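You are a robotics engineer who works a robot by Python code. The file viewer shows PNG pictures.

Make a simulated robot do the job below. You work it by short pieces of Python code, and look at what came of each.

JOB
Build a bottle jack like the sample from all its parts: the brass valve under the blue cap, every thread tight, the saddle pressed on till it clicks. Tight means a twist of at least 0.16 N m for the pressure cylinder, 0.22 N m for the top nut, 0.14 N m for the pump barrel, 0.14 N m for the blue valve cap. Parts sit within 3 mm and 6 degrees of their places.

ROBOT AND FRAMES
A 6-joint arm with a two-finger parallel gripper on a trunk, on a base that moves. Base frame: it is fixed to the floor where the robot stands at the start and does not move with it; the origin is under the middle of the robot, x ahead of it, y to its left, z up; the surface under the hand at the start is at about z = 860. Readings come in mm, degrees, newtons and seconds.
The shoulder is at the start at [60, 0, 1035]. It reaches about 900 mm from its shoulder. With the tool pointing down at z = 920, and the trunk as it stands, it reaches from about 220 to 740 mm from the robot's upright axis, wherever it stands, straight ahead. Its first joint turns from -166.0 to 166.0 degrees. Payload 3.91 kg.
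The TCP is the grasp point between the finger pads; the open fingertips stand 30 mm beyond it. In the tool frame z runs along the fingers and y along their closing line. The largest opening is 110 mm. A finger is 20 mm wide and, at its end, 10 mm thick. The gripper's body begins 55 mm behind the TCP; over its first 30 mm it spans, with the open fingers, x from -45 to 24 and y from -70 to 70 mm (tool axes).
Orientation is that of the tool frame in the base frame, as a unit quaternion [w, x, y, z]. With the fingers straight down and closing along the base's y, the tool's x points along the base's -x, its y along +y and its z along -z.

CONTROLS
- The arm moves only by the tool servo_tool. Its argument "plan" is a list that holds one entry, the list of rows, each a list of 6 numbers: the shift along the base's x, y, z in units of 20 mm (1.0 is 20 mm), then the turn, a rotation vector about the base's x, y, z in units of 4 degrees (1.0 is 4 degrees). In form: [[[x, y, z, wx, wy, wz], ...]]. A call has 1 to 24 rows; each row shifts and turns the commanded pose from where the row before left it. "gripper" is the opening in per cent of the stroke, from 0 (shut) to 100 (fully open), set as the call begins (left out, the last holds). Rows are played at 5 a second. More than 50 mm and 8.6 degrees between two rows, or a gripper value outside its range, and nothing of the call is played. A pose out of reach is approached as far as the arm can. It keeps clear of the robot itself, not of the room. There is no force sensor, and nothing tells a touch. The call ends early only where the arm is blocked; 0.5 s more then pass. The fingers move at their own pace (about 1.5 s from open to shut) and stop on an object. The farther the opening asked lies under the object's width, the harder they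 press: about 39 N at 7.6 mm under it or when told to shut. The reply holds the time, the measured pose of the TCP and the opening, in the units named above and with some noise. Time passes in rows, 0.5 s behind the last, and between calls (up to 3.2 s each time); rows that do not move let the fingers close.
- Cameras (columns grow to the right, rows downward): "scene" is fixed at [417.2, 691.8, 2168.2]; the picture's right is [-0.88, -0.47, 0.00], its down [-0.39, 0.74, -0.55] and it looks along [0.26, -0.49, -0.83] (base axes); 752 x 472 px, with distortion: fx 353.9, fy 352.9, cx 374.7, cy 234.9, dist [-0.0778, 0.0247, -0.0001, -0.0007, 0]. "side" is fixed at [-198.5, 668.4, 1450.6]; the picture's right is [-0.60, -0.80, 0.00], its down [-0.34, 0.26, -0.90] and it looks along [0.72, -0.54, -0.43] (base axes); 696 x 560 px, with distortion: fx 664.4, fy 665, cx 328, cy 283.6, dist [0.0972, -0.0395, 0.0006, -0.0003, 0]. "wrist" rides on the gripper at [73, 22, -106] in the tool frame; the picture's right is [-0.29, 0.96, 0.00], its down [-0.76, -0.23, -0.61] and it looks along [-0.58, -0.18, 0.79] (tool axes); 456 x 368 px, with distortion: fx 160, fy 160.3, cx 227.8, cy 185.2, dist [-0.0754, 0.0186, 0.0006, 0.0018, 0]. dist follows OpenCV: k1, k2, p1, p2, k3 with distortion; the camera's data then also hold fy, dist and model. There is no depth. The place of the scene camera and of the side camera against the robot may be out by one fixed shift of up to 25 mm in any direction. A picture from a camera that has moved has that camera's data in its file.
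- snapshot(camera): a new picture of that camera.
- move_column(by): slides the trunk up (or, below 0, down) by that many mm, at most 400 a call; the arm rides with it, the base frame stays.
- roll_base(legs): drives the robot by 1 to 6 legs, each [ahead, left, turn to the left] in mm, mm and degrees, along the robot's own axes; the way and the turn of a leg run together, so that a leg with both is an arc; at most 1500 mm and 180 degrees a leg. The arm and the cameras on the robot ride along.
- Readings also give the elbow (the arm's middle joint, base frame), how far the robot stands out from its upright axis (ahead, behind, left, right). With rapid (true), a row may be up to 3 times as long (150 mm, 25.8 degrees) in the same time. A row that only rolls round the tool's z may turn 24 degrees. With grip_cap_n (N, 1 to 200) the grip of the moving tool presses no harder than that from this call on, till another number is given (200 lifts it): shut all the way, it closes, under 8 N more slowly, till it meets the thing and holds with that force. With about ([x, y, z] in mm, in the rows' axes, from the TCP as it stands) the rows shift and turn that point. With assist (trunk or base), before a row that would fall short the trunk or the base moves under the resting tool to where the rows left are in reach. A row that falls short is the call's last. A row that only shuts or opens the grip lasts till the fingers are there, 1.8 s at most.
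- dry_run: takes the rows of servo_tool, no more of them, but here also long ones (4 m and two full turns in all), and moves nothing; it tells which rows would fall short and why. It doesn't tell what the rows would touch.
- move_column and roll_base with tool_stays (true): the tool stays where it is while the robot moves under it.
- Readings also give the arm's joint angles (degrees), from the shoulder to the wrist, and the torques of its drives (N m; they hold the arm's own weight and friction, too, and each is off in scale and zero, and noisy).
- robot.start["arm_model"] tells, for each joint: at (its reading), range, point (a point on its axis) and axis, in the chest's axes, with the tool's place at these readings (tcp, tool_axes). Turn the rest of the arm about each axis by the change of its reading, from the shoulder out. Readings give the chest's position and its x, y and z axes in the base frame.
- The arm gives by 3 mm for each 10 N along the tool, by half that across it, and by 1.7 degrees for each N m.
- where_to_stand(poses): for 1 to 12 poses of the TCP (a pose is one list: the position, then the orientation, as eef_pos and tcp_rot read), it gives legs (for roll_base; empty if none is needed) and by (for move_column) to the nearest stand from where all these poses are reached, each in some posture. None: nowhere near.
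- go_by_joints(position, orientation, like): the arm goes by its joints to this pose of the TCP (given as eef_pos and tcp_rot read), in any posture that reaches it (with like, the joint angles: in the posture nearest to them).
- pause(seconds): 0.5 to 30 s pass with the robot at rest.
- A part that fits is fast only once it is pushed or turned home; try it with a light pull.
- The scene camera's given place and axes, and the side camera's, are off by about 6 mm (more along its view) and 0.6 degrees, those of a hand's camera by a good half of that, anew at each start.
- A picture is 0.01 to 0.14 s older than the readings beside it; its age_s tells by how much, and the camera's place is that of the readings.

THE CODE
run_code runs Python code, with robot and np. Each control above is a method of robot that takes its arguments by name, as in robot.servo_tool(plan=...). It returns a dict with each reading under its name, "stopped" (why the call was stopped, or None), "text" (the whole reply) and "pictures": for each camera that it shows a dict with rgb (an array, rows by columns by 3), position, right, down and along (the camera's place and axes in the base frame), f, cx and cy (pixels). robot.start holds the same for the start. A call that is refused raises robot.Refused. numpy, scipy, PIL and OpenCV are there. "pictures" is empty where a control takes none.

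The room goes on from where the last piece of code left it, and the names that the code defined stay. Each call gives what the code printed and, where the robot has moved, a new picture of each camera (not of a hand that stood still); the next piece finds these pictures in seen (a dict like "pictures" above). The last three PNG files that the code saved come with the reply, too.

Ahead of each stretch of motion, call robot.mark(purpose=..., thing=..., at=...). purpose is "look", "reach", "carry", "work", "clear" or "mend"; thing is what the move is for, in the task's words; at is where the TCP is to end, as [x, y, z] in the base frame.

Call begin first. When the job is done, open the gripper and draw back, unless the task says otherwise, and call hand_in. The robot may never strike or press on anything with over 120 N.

Request:
begin()

```text
The code runs in /workdir/runs/start0.
t: 0.0
eef_pos: [392.1, -70.5, 1198.3]
tcp_rot: [0.0, 0.0, 1.0, 0.0]
gripper_width: 110.1
joint angles: [12.1, 4.9, 0.0, 79.4, 0.0, 95.7, -12.1]
joint torques: [-0.1, -7.12, 0.18, -7.44, -0.05, 0.07, -0.03]
elbow: [59.1, -1.3, 1402.1]
trunk travel left (down, up): [-475.0, 115.0]
robot x, y, heading: [3.8, 0.8, 0.2]
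stands out: [437.0, 296.0, 296.0, 296.0]
chest position: [-0.7, 0.3, 1034.8]
chest axes: [[1.0, 0.0, -0.0002], [0.0, 1.0, -0.0004], [0.0002, 0.0004, 1.0]]
at 0 s; pictures: scene, wrist, side
```

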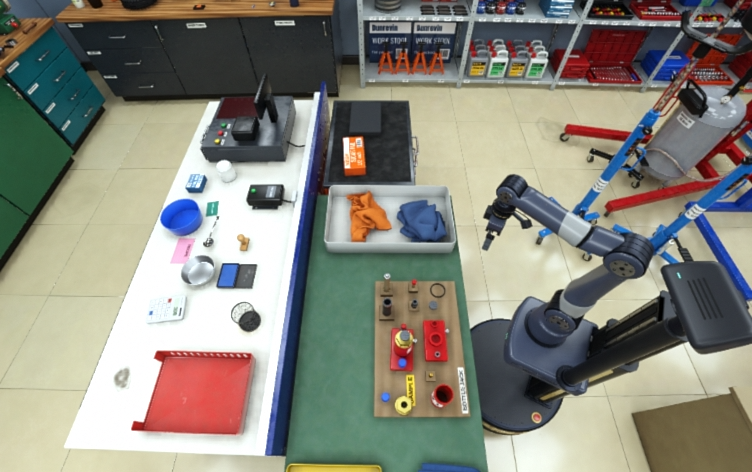

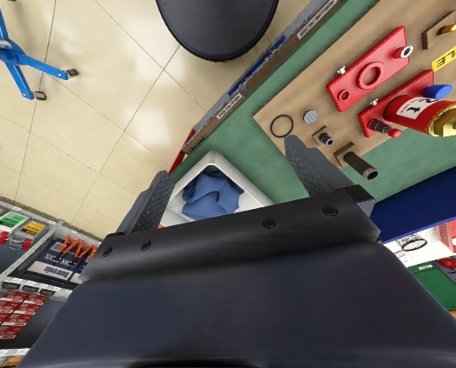

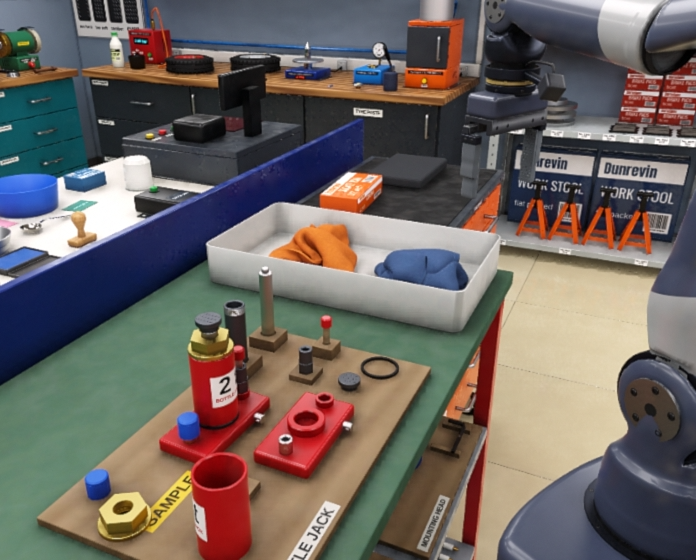

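```python
from PIL import Image
import cv2, json
print(robot.start.keys())
print(robot.start['text'])
print(robot.start['arm_model'])
P=robot.start['pictures']
for k,v in P.items():
    print(k,{a:b for a,b in v.items() if a!='rgb'})
def crop(img,box,s,name):
    x0,y0,x1,y1=box
    im=Image.fromarray(img[y0:y1,x0:x1]).resize(((x1-x0)*s,(y1-y0)*s),Image.LANCZOS)
    im.save(name)
crop(P['side']['rgb'],(20,250,450,560),3,'a.png')
crop(P['scene']['rgb'],(360,265,490,430),7,'b.png')
crop(P['wrist']['rgb'],(250,0,456,200),5,'c.png')
```

```text
dict_keys(['stopped', 'text', 't', 'eef_pos', 'tcp_rot', 'gripper_width', 'joint angles', 'joint torques', 'elbow', 'trunk travel left (down, up)', 'robot x, y, heading', 'stands out', 'chest position', 'chest axes', 'pictures', 'arm_model'])
t: 0.0
eef_pos: [392.1, -70.5, 1198.3]
tcp_rot: [0.0, 0.0, 1.0, 0.0]
gripper_width: 110.1
joint angles: [12.1, 4.9, 0.0, 79.4, 0.0, 95.7, -12.1]
joint torques: [-0.1, -7.12, 0.18, -7.44, -0.05, 0.07, -0.03]
elbow: [59.1, -1.3, 1402.1]
trunk travel left (down, up): [-475.0, 115.0]
robot x, y, heading: [3.8, 0.8, 0.2]
stands out: [437.0, 296.0, 296.0, 296.0]
chest position: [-0.7, 0.3, 1034.8]
chest axes: [[1.0, 0.0, -0.0002], [0.0, 1.0, -0.0004], [0.0002, 0.0004, 1.0]]
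{'at': [12.08, 4.91, 0.0, 79.41, 0.0, 95.68, -12.08], 'range': [[-164.0, 164.0], [-84.0, 118.0], [0.0, 0.0], [2.0, 152.0], [-164.0, 164.0], [-115.0, 115.0], [-172.0, 172.0]], 'point': [[59.8, -0.3, -165.5], [59.8, -0.4, 0.2], [68.9, -2.4, 109.0], [60.9, -0.8, 365.4], [168.5, -23.8, 346.2], [390.8, -71.3, 368.9], [390.8, -71.3, 298.9]], 'axis': [[0.0002, 0.0004, -1.0], [0.2092, 0.9779, 0.0004], [0.0, 0.0, 0.0], [0.2092, 0.9779, 0.0004], [0.973, -0.2082, 0.0991], [0.2092, 0.9779, 0.0003], [0.0002, 0.0003, -1.0]], 'slides': [False, False, False, False, False, False, False], 'tcp': [390.8, -71.3, 163.9], 'tool_axes': [[-1.0, 0.0, -0.0002], [0.0, 1.0, 0.0003], [0.0002, 0.0003, -1.0]]}
scene {'position': array([ 417.2,  691.8, 2168.2]), 'right': array([-0.8827, -0.4699,  0.    ]), 'down': array([-0.3917,  0.7359, -0.5523]), 'along': array([ 0.2595, -0.4875, -0.8336]), 'f': 353.9, 'cx': 374.7, 'cy': 234.9, 'fy': 352.9, 'dist': array([-0.0778,  0.0247, -0.0001, -0.0007,  0.    ]), 'model': 'radial', 'age_s': 0.036}
wrist {'position': array([ 318.1,  -47.7, 1302.3]), 'right': array([2.916e-01, 9.566e-01, 4.000e-04]), 'down': array([ 0.7598, -0.2319,  0.6074]), 'along': array([ 0.581 , -0.1767, -0.7944]), 'f': 160.0, 'cx': 227.8, 'cy': 185.2, 'fy': 160.3, 'dist': array([-0.0754,  0.0186,  0.0006,  0.0018,  0.    ]), 'model': 'radial', 'age_s': 0.027}
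side {'position': array([-198.5,  668.4, 1450.6]), 'right': array([-0.601 , -0.7993,  0.    ]), 'down': array([-0.3431,  0.258 , -0.9032]), 'along': array([ 0.7219, -0.5428, -0.4293]), 'f': 664.4, 'cx': 328.0, 'cy': 283.6, 'fy': 665.0, 'dist': array([ 0.0972, -0.0395,  0.0006, -0.0003,  0.    ]), 'model': 'radial', 'age_s': 0.019}
at 0 s; pictures: a.png, b.png, c.png
```

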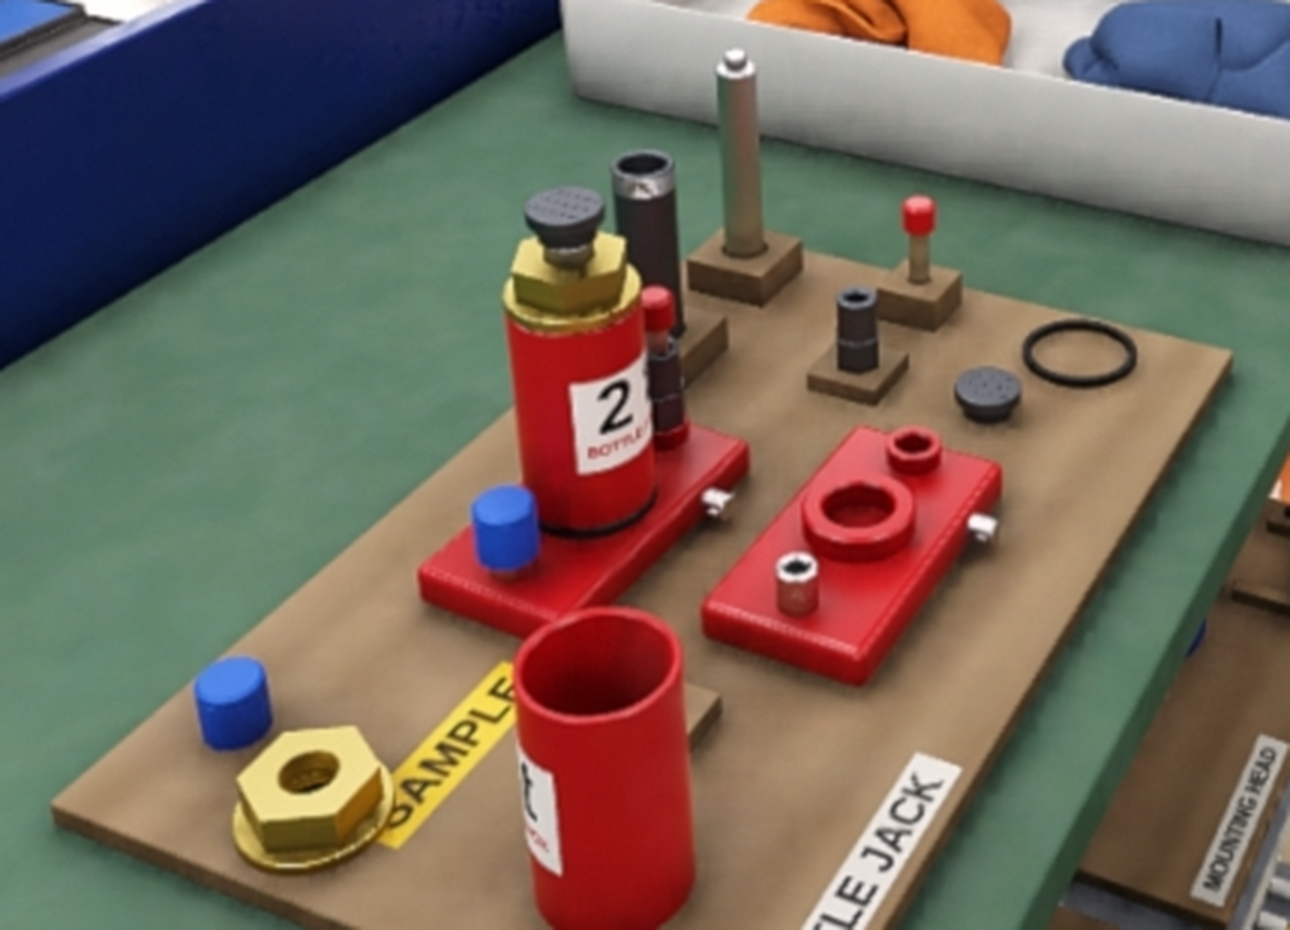

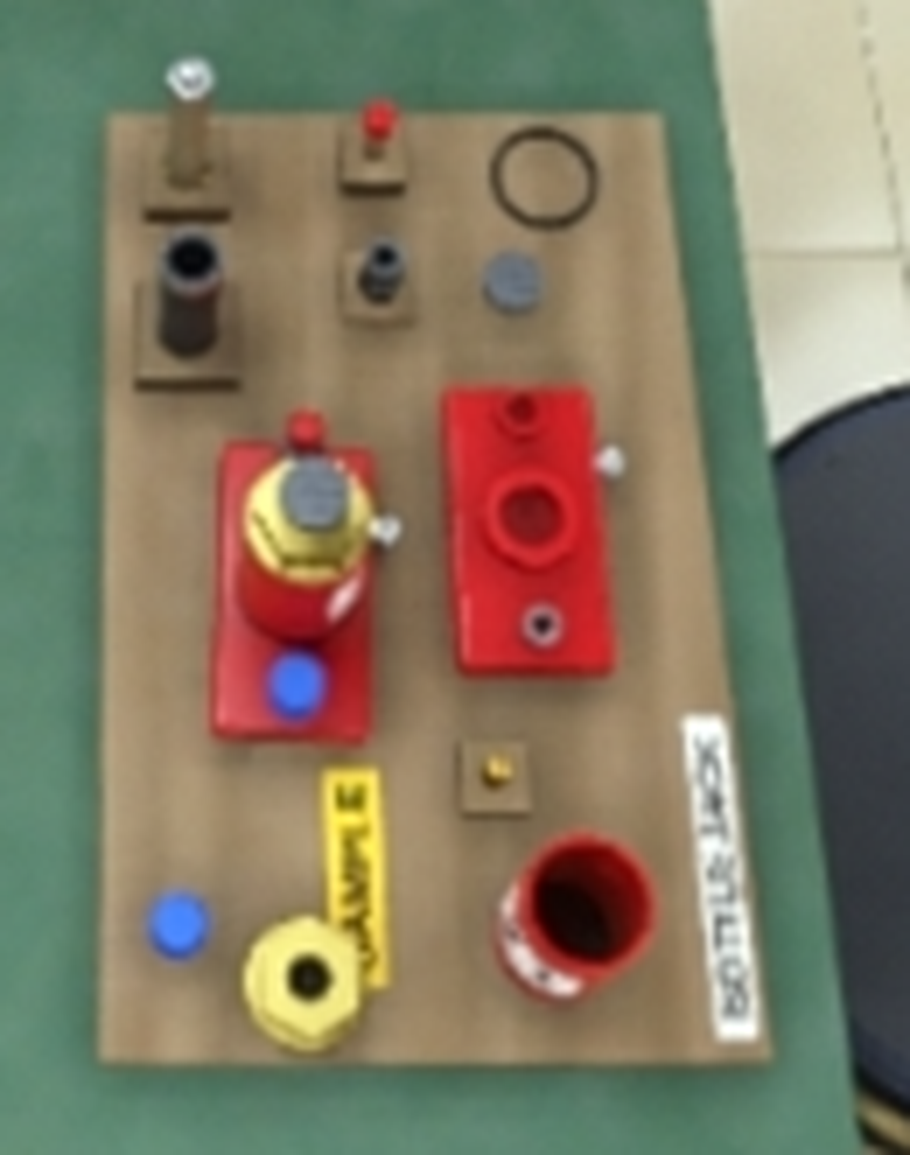

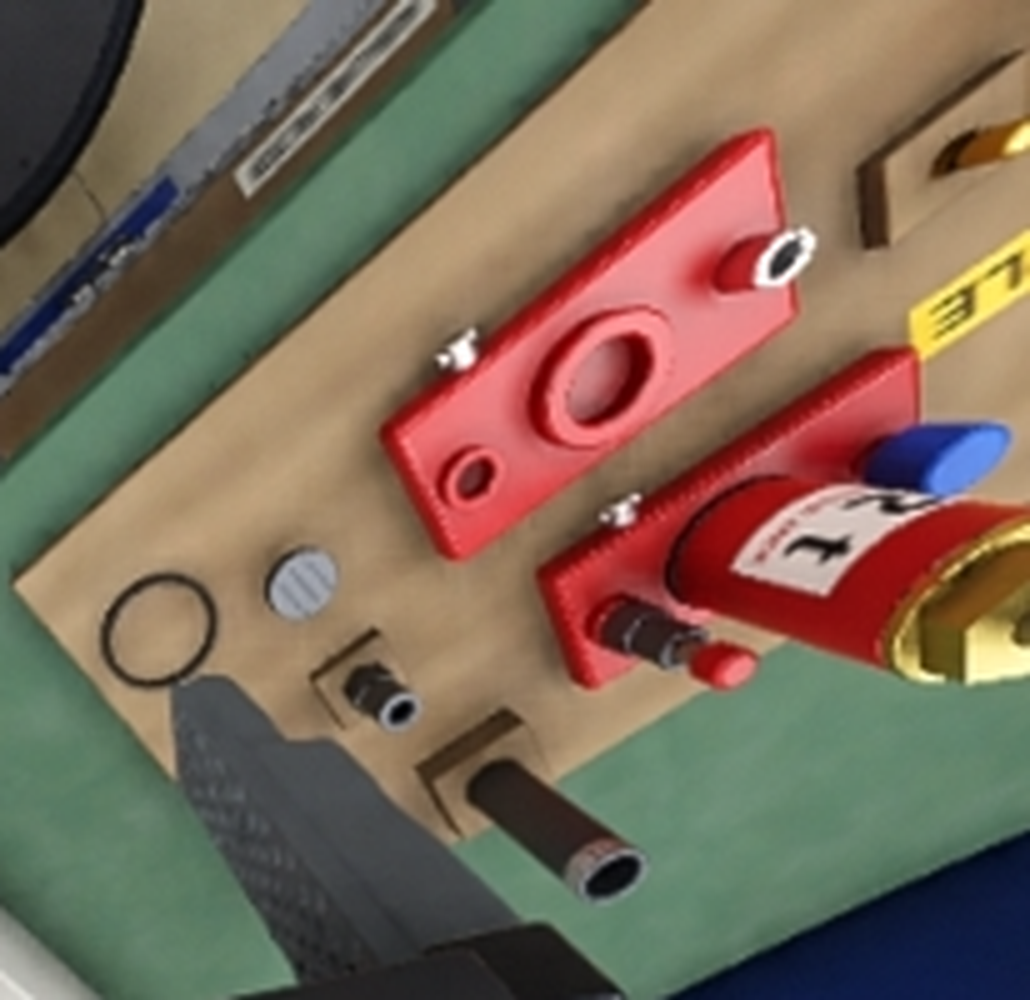

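```python
import time
from scipy.spatial.transform import Rotation as Rot
from scipy.optimize import least_squares
def camR(c): 
    R=np.array([c['right'],c['down'],c['along']],float)
    u,s,vt=np.linalg.svd(R); return u@vt
def Kof(c): return np.array([[c['f'],0,c['cx']],[0,c.get('fy',c['f']),c['cy']],[0,0,1.]])
def proj(c,X):
    X=np.atleast_2d(np.array(X,float))
    Xc=(X-np.array(c['position']))@camR(c).T
    x=Xc[:,0]/Xc[:,2]; y=Xc[:,1]/Xc[:,2]
    k1,k2,p1,p2,k3=c['dist']
    r2=x*x+y*y; d=1+k1*r2+k2*r2**2+k3*r2**3
    xd=x*d+2*p1*x*y+p2*(r2+2*x*x); yd=y*d+p1*(r2+2*y*y)+2*p2*x*y
    return np.stack([xd*c['f']+c['cx'],yd*c['fy']+c['cy']],1)
def ray(c,uv):
    uv=np.array(uv,float).reshape(-1,1,2)
    n=cv2.undistortPointsIter(uv,Kof(c),np.array(c['dist'],float),None,None,(cv2.TERM_CRITERIA_COUNT|cv2.TERM_CRITERIA_EPS,100,1e-9)).reshape(-1,2)
    d=np.c_[n,np.ones(len(n))]@camR(c)
    return d/np.linalg.norm(d,axis=1,keepdims=True)
def onz(c,uv,z):
    d=ray(c,uv); p=np.array(c['position'])
    return p+d*((z-p[2])/d[:,2])[:,None]
def tri(obs):
    A=np.zeros((3,3)); b=np.zeros(3)
    for c,uv in obs:
        d=ray(c,uv)[0]; M=np.eye(3)-np.outer(d,d); A+=M; b+=M@np.array(c['position'])
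    X=np.linalg.solve(A,b)
    r=least_squares(lambda X:np.concatenate([proj(c,X)[0]-np.array(uv) for c,uv in obs]),X)
    return r.x,r.fun
def snapavg(cam,n=8):
    L=[robot.snapshot(camera=cam)['pictures'][cam] for i in range(n)]
    c=dict(L[0]); c['rgb']=np.clip(np.mean([l['rgb'].astype(float) for l in L],0)+.5,0,255).astype(np.uint8)
    for k in ['position','right','down','along']: c[k]=np.mean([l[k] for l in L],0)
    c['all']=L
    return c
S0={k:snapavg(k,8) for k in ['scene','side','wrist']}
for k in S0:
    print(k,np.std([l['rgb'].astype(float) for l in S0[k]['all']],0).mean(),[l['position'] for l in S0[k]['all']][:4])
r=robot.snapshot(camera='side'); print(r['text'])
def gcrop(c,box,s,name,step=10,pts=None,lines=None,grid=True):
    from PIL import ImageDraw
    img=c['rgb'] if isinstance(c,dict) else c
    x0,y0,x1,y1=box
    im=Image.fromarray(img).crop(box).resize(((x1-x0)*s,(y1-y0)*s),Image.BICUBIC)
    d=ImageDraw.Draw(im)
    f=lambda u,v:((u-x0+.5)*s,(v-y0+.5)*s)
    if grid:
        for u in range(-(-x0//step)*step,x1,step):
            X=f(u,0)[0]; d.line([(X,0),(X,8)],fill=(255,255,0)); d.text((X+2,8),str(u),fill=(255,255,0))
            for v in range(-(-y0//step)*step,y1,step):
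                Y=f(0,v)[1]; d.ellipse([X-1,Y-1,X+1,Y+1],fill=(0,255,255))
        for v in range(-(-y0//step)*step,y1,step):
            Y=f(0,v)[1]; d.line([(0,Y),(8,Y)],fill=(255,255,0)); d.text((10,Y-5),str(v),fill=(255,255,0))
    if pts is not None:
        for u,v in pts:
            X,Y=f(u,v); d.line([(X-5,Y),(X+5,Y)],fill=(0,255,0)); d.line([(X,Y-5),(X,Y+5)],fill=(0,255,0))
    if lines is not None:
        for L in lines:
            d.line([f(u,v) for u,v in L],fill=(0,255,0))
    if name: im.save(name)
    return im
gcrop(S0['side'],(170,255,320,455),7,'a.png')
gcrop(S0['side'],(240,300,440,490),7,'b.png')
gcrop(S0['side'],(30,400,280,560),6,'c.png')
```

```text
scene 0.7232164526672412 [array([ 417.2,  691.8, 2168.2]), array([ 417.2,  691.8, 2168.2]), array([ 417.2,  691.8, 2168.2]), array([ 417.2,  691.8, 2168.2])]
side 0.6938077669949675 [array([-198.5,  668.4, 1450.6]), array([-198.5,  668.4, 1450.6]), array([-198.5,  668.4, 1450.6]), array([-198.5,  668.4, 1450.6])]
wrist 5.022134540164529 [array([ 318.1,  -47.7, 1302.3]), array([ 318.1,  -47.7, 1302.3]), array([ 318.1,  -47.7, 1302.3]), array([ 318.1,  -47.7, 1302.3])]
taken
at 0 s; pictures: a.png, b.png, c.png
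```

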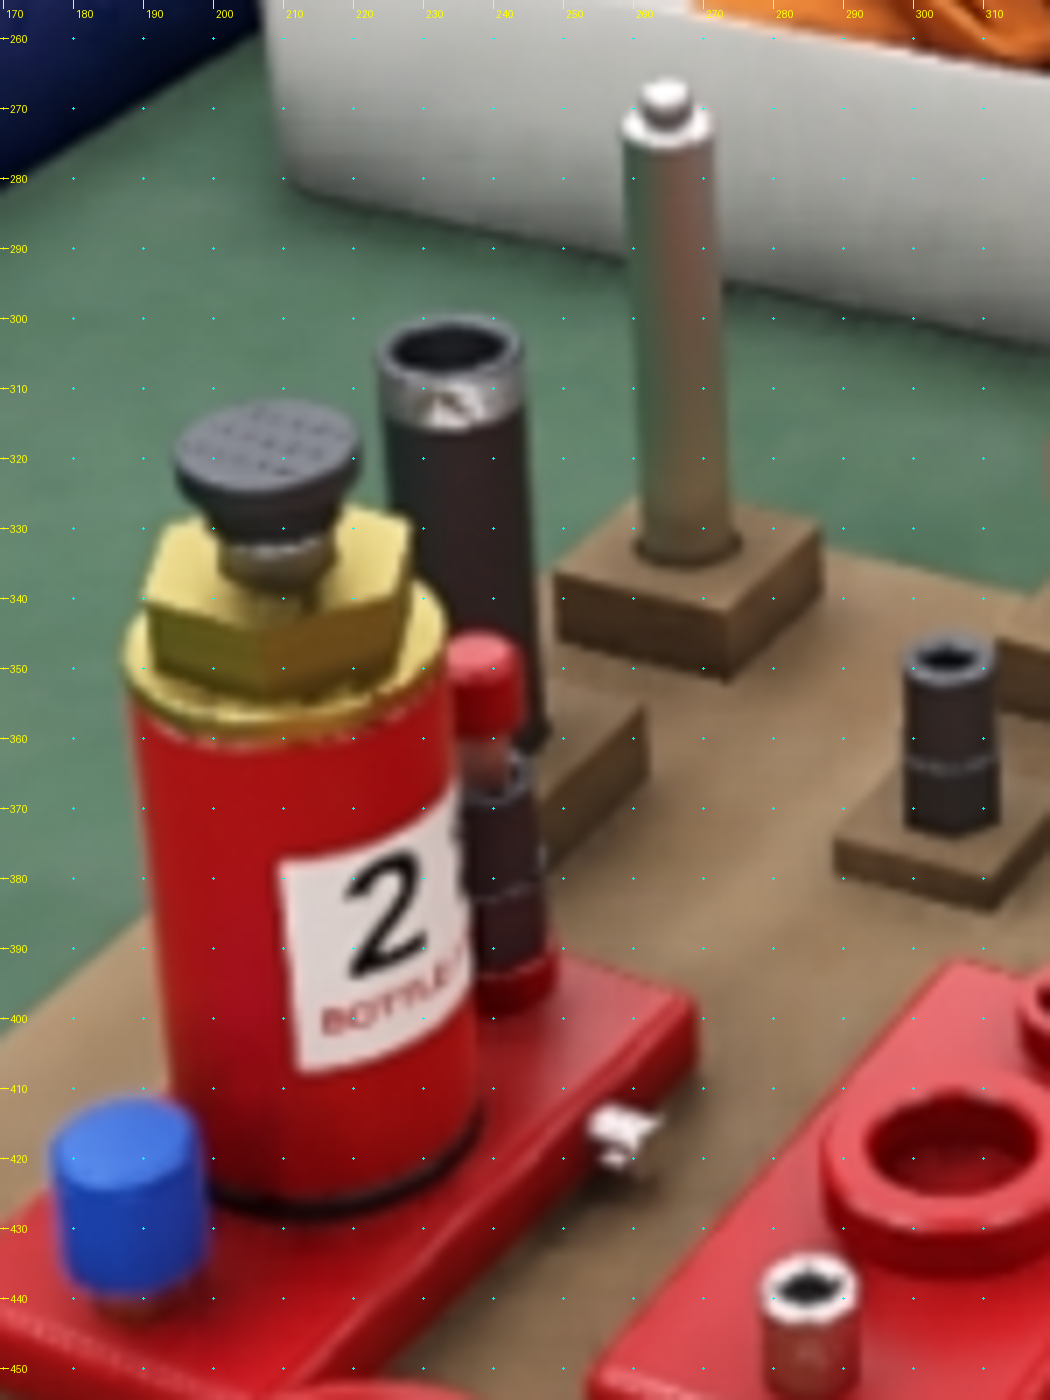

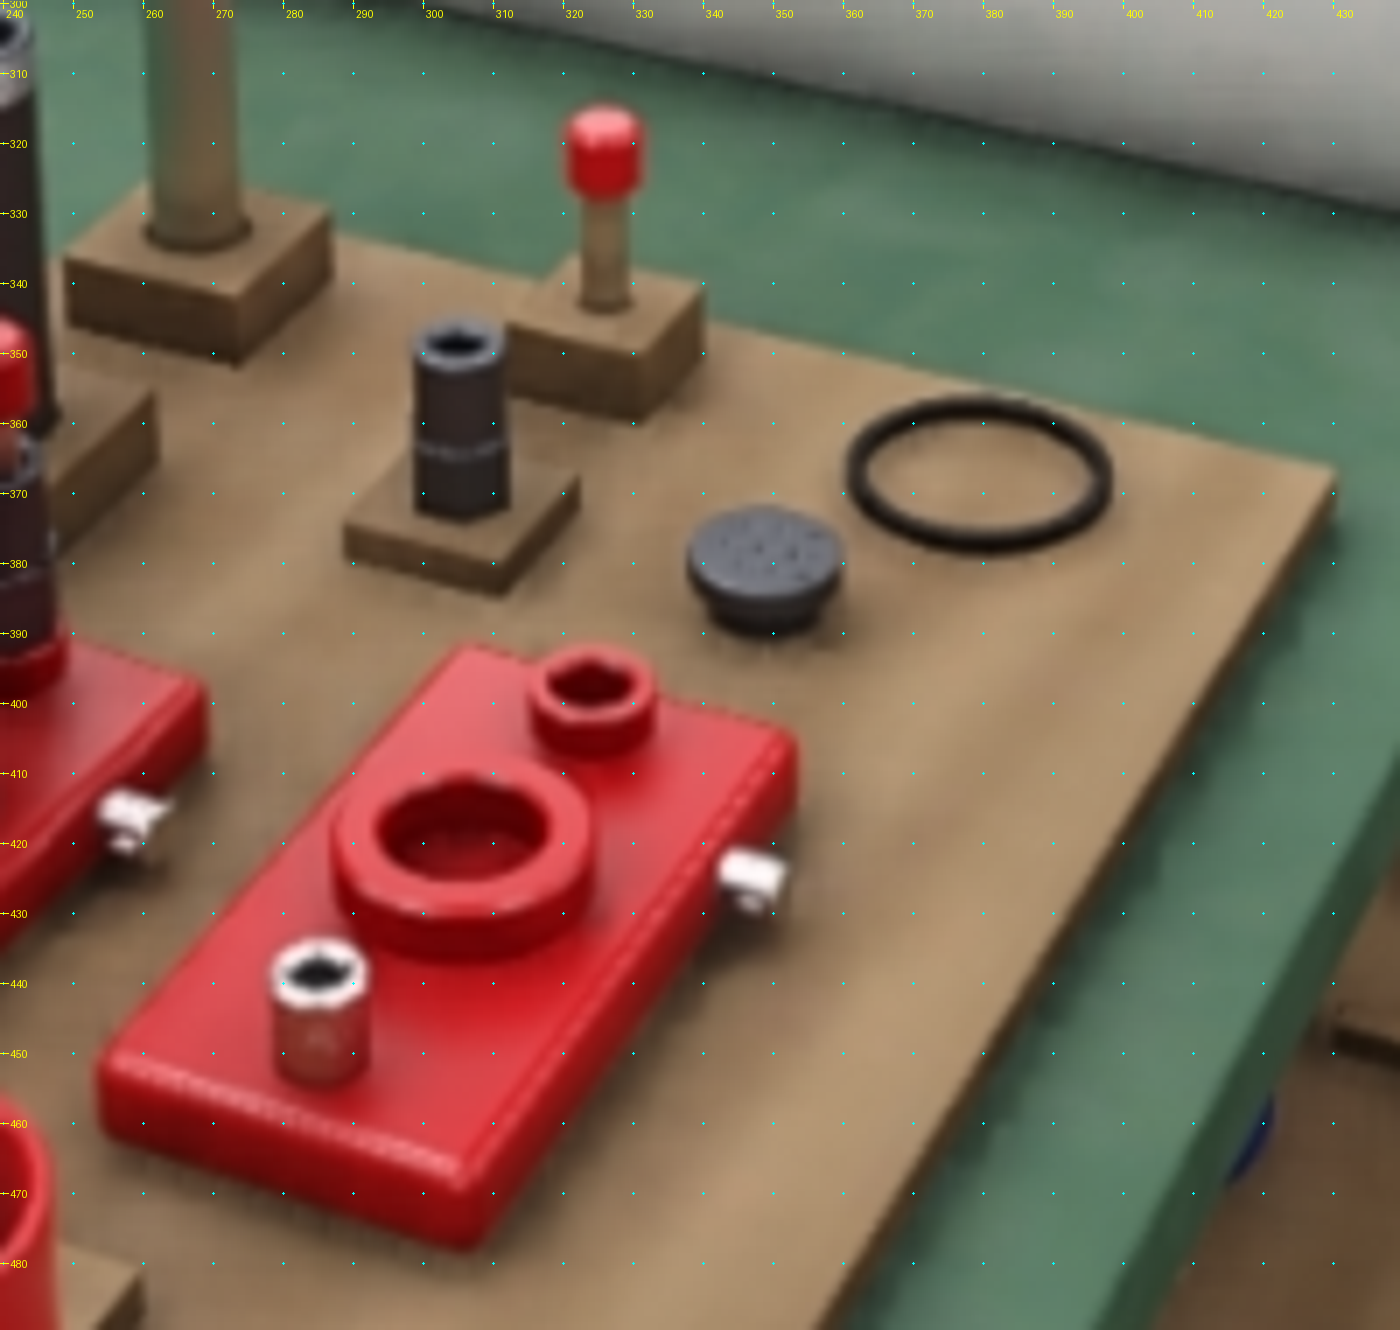

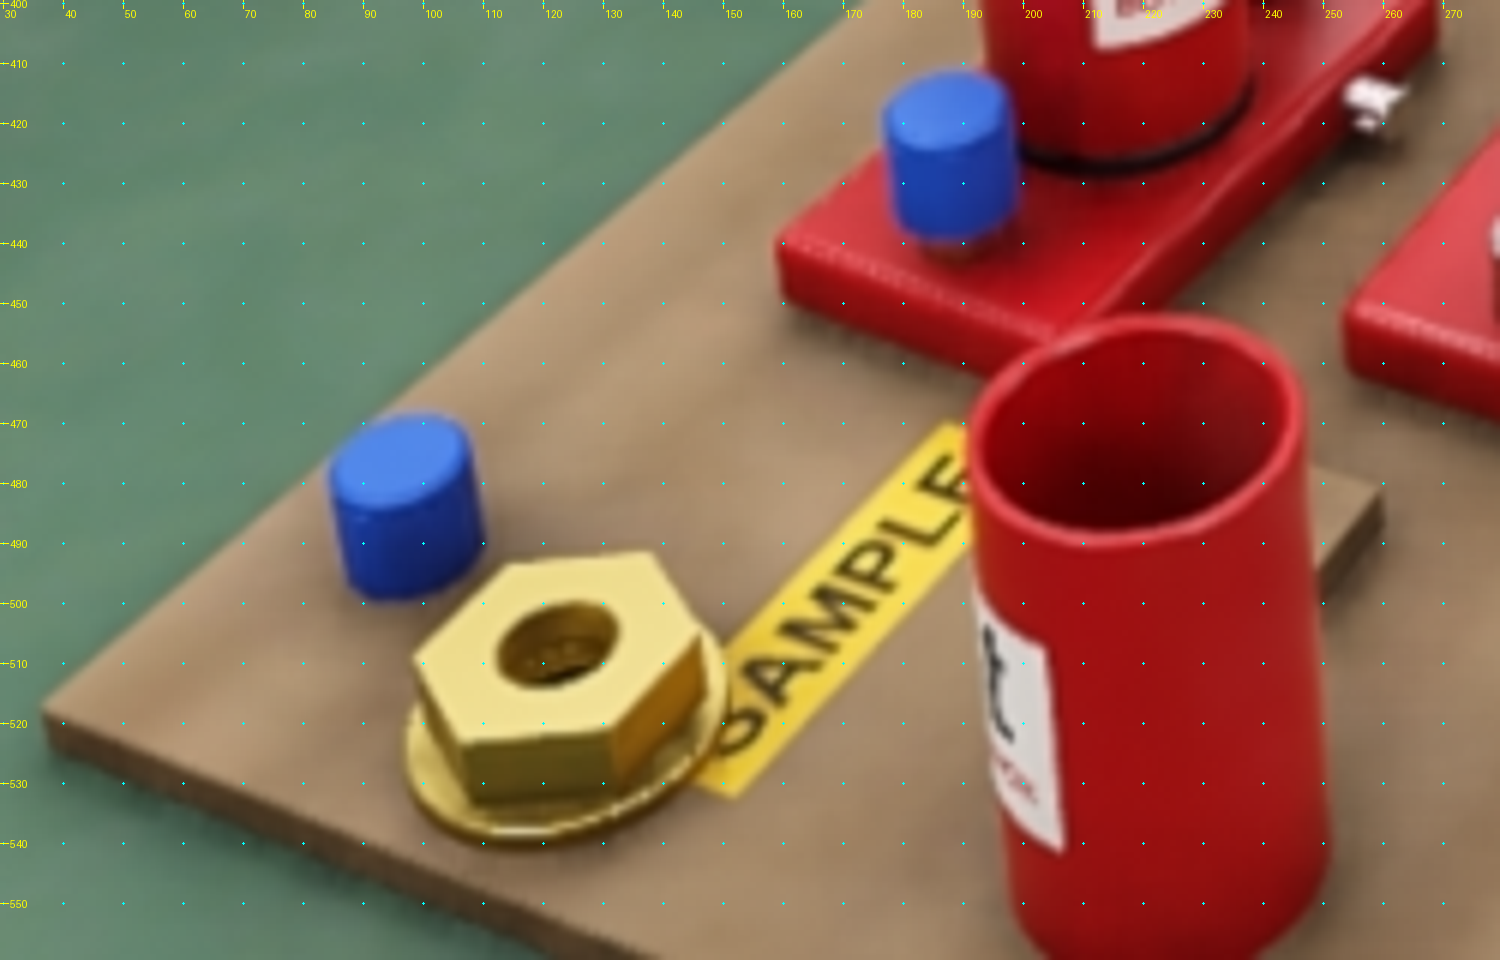

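```python
gcrop(S0['scene'],(365,268,475,424),9,'a.png')
gcrop(S0['wrist'],(250,0,456,190),7,'b.png')
gcrop(S0['side'],(440,0,620,220),6,'c.png')
```

```text
at 0 s; pictures: a.png, b.png, c.png
```

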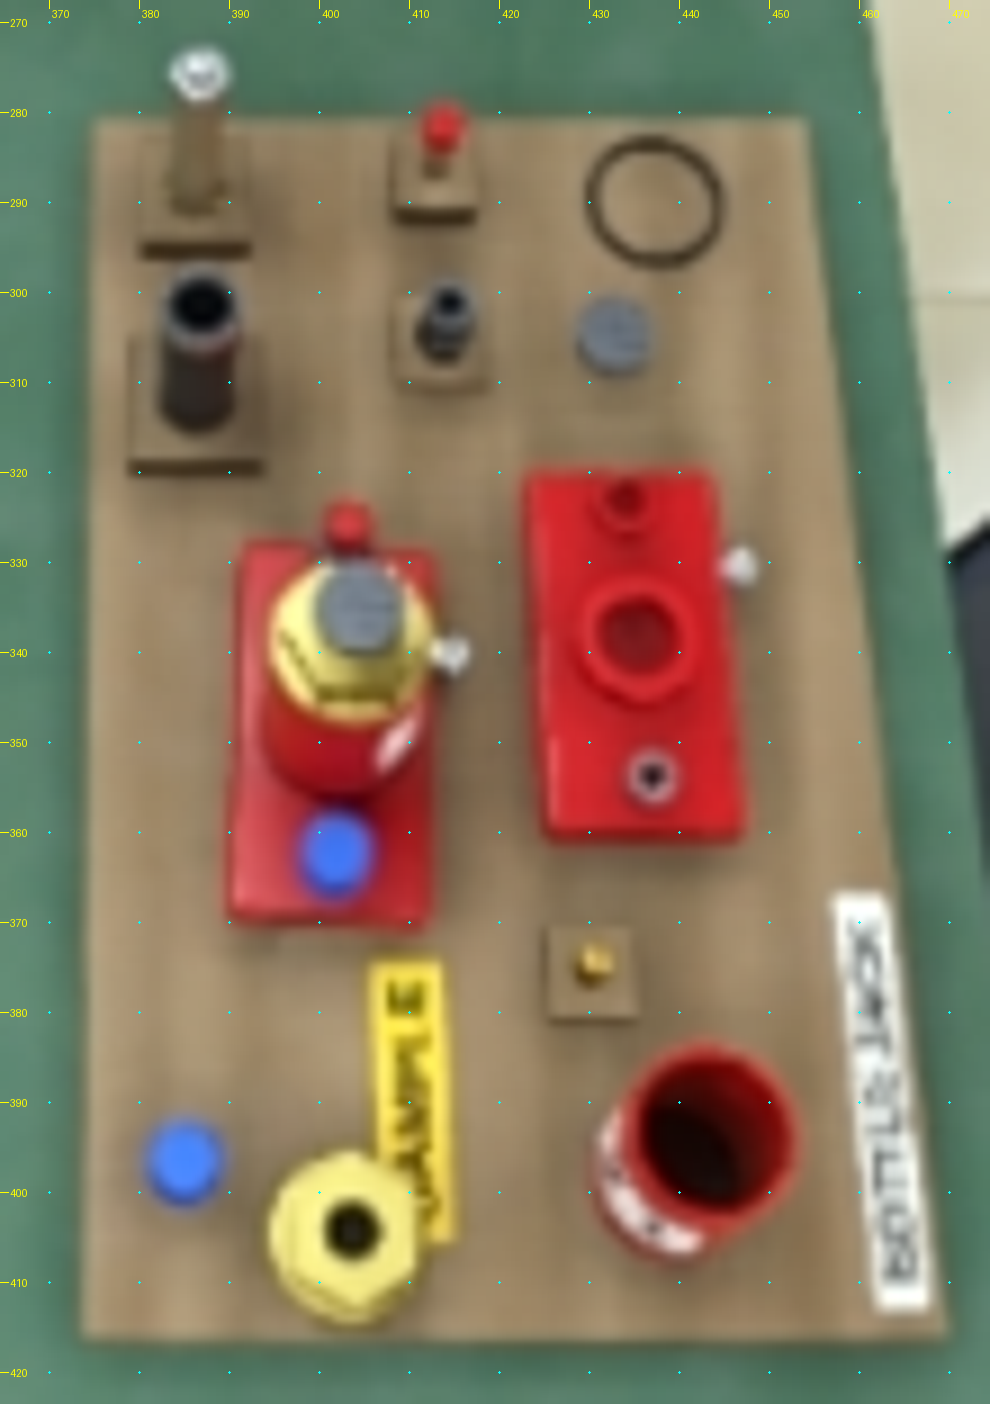

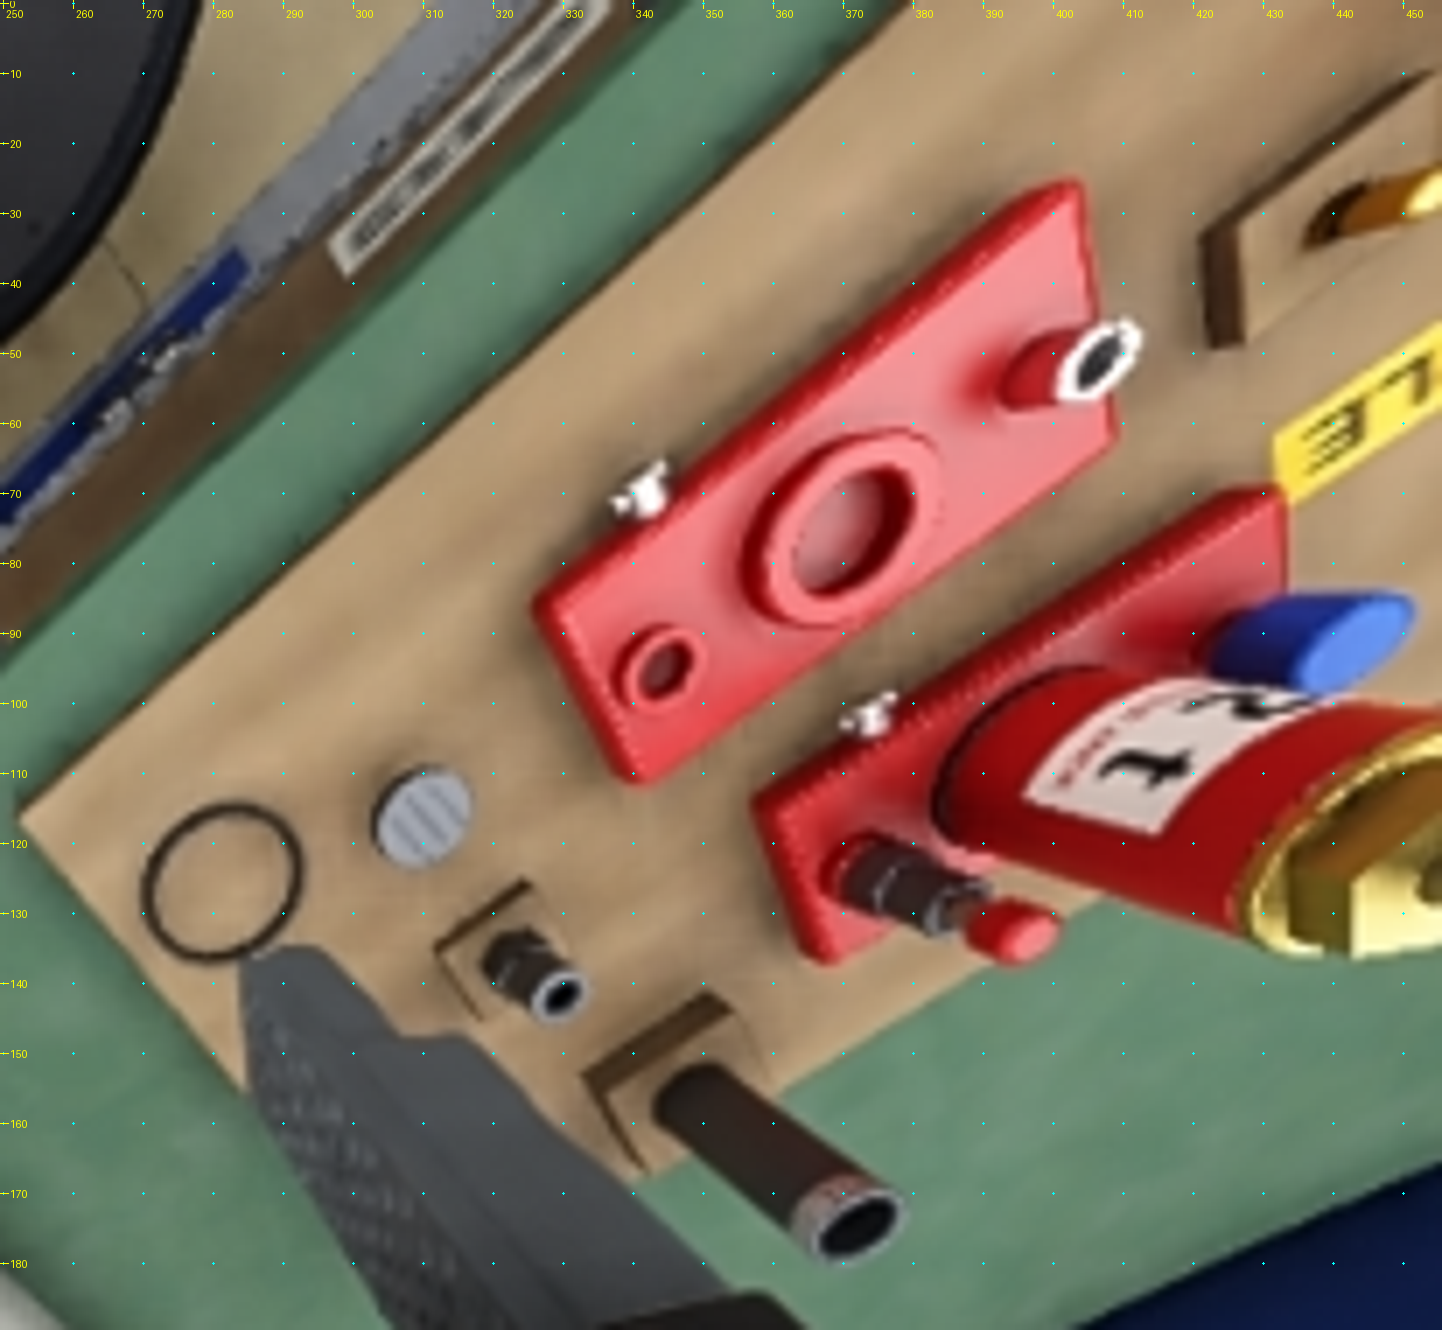

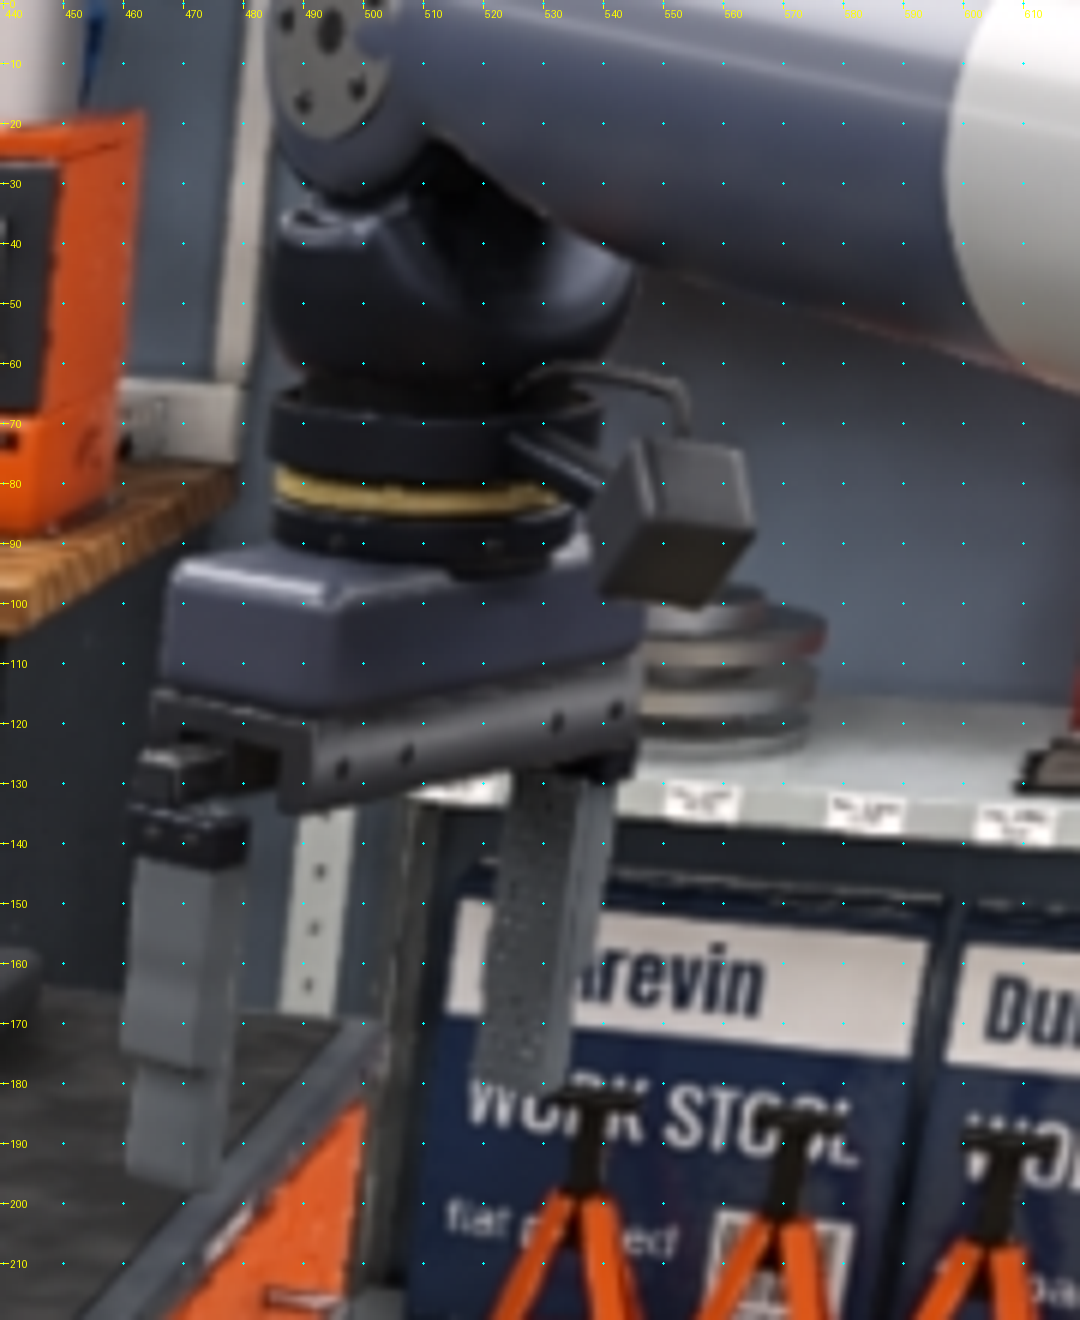

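```python
side0=dict(ram=(264.5,267.8),cyl=(233.8,304.1),s_saddle=(207.6,318.1),barrel=(304.9,348.5),s_cap=(187.5,417.7),s_plunger=(238.5,347.7),plunger=(325.8,316.9),oring=(379.5,367.4),saddle=(348.8,378.1),pboss=(324.1,397.4),boss=(305.6,417.8),port=(285.2,438.4),c1=(430.4,366.6),cap=(96.3,476),nut=(122.5,507),res=(218.7,471.2),c3=(36.5,517.5))
scene0=dict(ram=(386.7,275.5),cyl=(386.9,301.4),plunger=(413.8,281.2),barrel=(414.5,301.1),oring=(437.3,290.1),saddle=(432.9,304.6),pboss=(434.1,322.9),boss=(435.4,338.1),port=(437.1,353.6),valve=(430.7,374.2),res=(443.4,393.5),nut=(403.6,404.2),cap=(385.1,396.3),s_cap=(401.9,362.1),s_saddle=(404.5,335.1),s_plunger=(403.3,325.5),c2=(374.8,280.6),c1=(454.1,280.6),c4=(470.1,416.2),c3=(373.6,416.2))
wrist0=dict(oring=(281.2,125.6),saddle=(310.1,116.2),barrel=(329.6,141.8),cyl=(371.4,174.2),pboss=(344.8,94.5),boss=(371.4,75.4),port=(406.5,51.1),s_cap=(442.9,91.4),s_plunger=(396.6,133.2),c1=(251.9,116.6))
np.set_printoptions(precision=2,suppress=True,linewidth=160)
for k in side0:
    X,f=tri([(S0['side'],side0[k]),(S0['scene'],scene0[k])])
    s=f'{k:10s} {X} {f}'
    if k in wrist0:
        X,f=tri([(S0['side'],side0[k]),(S0['wrist'],wrist0[k])]); s+=f' | {X} {f}'
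        X,f=tri([(S0['scene'],scene0[k]),(S0['wrist'],wrist0[k])]); s+=f' | {X} {f}'
    print(s)
p=np.array(robot.start['eef_pos'])
tips=[p+np.array([sx*10,sy*y,-30]) for sx in(-1,1) for sy in (-1,1) for y in (55,65)]
gcrop(S0['side'],(450,110,560,210),9,'a.png',pts=proj(S0['side'],tips))
gcrop(S0['scene'],(465,185,535,260),12,'b.png',pts=proj(S0['scene'],tips))
gcrop(S0['wrist'],(100,120,400,280),5,'c.png',pts=proj(S0['wrist'],tips))
```

```text
ram        [ 656.84  154.2  1007.7 ] [ 0.43 -0.19 -0.76  0.73]
cyl        [614.21 236.93 984.28] [ 0.59 -0.25 -1.05  1.07] | [621.59 234.61 981.04] [-0.36 -0.54 -0.46 -0.89] | [615.87 230.29 988.01] [-0.59 -1.06  0.22 -0.78]
s_saddle   [ 501.08  336.1  1040.96] [ 0.53 -0.22 -0.99  1.06]
barrel     [534.12 161.26 916.35] [ 0.6  -0.27 -1.17  1.11] | [540.95 158.7  912.58] [-0.54 -0.51 -0.71 -0.99] | [535.9  155.33 923.21] [-0.77 -1.1   0.17 -0.85]
s_cap      [476.21 387.69 922.59] [ 0.4  -0.16 -0.78  0.91] | [483.3  386.38 919.1 ] [-0.89 -0.99 -1.12 -1.85] | [482.69 382.27 925.02] [-1.74 -1.56 -0.08 -1.27]
s_plunger  [524.89 281.83 965.57] [ 0.38 -0.16 -0.71  0.74] | [531.27 280.1  963.1 ] [-0.73 -0.89 -0.9  -1.51] | [529.25 276.84 969.2 ] [-1.15 -1.38  0.13 -1.05]
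plunger    [568.91  94.82 935.44] [ 0.52 -0.23 -1.    0.9 ]
oring      [477.41  55.59 870.32] [ 0.53 -0.24 -1.1   0.96] | [483.78  51.7  865.49] [-0.33 -0.2  -0.45 -0.48] | [479.02  50.56 877.22] [-0.73 -0.96  0.12 -0.75]
saddle     [467.98 126.45 883.05] [ 0.52 -0.23 -1.06  0.97] | [474.37 123.19 878.52] [-0.46 -0.31 -0.61 -0.7 ] | [470.72 120.88 888.55] [-0.95 -1.08  0.09 -0.87]
pboss      [434.86 198.1  896.54] [ 0.57 -0.25 -1.18  1.13] | [439.45 196.83 893.78] [-0.63 -0.45 -0.81 -0.96] | [437.51 193.08 903.22] [-1.05 -0.95  0.01 -0.79]
boss       [407.65 249.64 900.59] [ 0.49 -0.21 -1.02  1.02] | [413.61 247.66 896.78] [-0.82 -0.6  -1.04 -1.26] | [412.79 244.25 904.39] [-1.59 -1.24 -0.07 -1.05]
port       [380.29 300.6  908.06] [ 0.45 -0.19 -0.96  1.  ] | [386.91 298.77 904.02] [-1.13 -0.85 -1.38 -1.7 ] | [387.35 295.43 910.68] [-2.12 -1.43 -0.21 -1.17]
c1         [433.92 -15.61 867.11] [ 0.66 -0.31 -1.44  1.16] | [439.59 -19.48 862.38] [-0.32 -0.13 -0.42 -0.37] | [434.6  -19.17 879.01] [-0.74 -0.9   0.08 -0.69]
cap        [477.5  508.55 892.17] [ 0.35 -0.13 -0.66  0.9 ]
nut        [411.82 502.09 889.72] [ 0.38 -0.14 -0.75  1.02]
res        [314.11 426.75 968.04] [ 0.4  -0.16 -0.87  1.01]
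c3         [483.62 578.72 865.52] [ 0.33 -0.12 -0.61  0.92]
at 0 s; pictures: a.png, b.png, c.png
```

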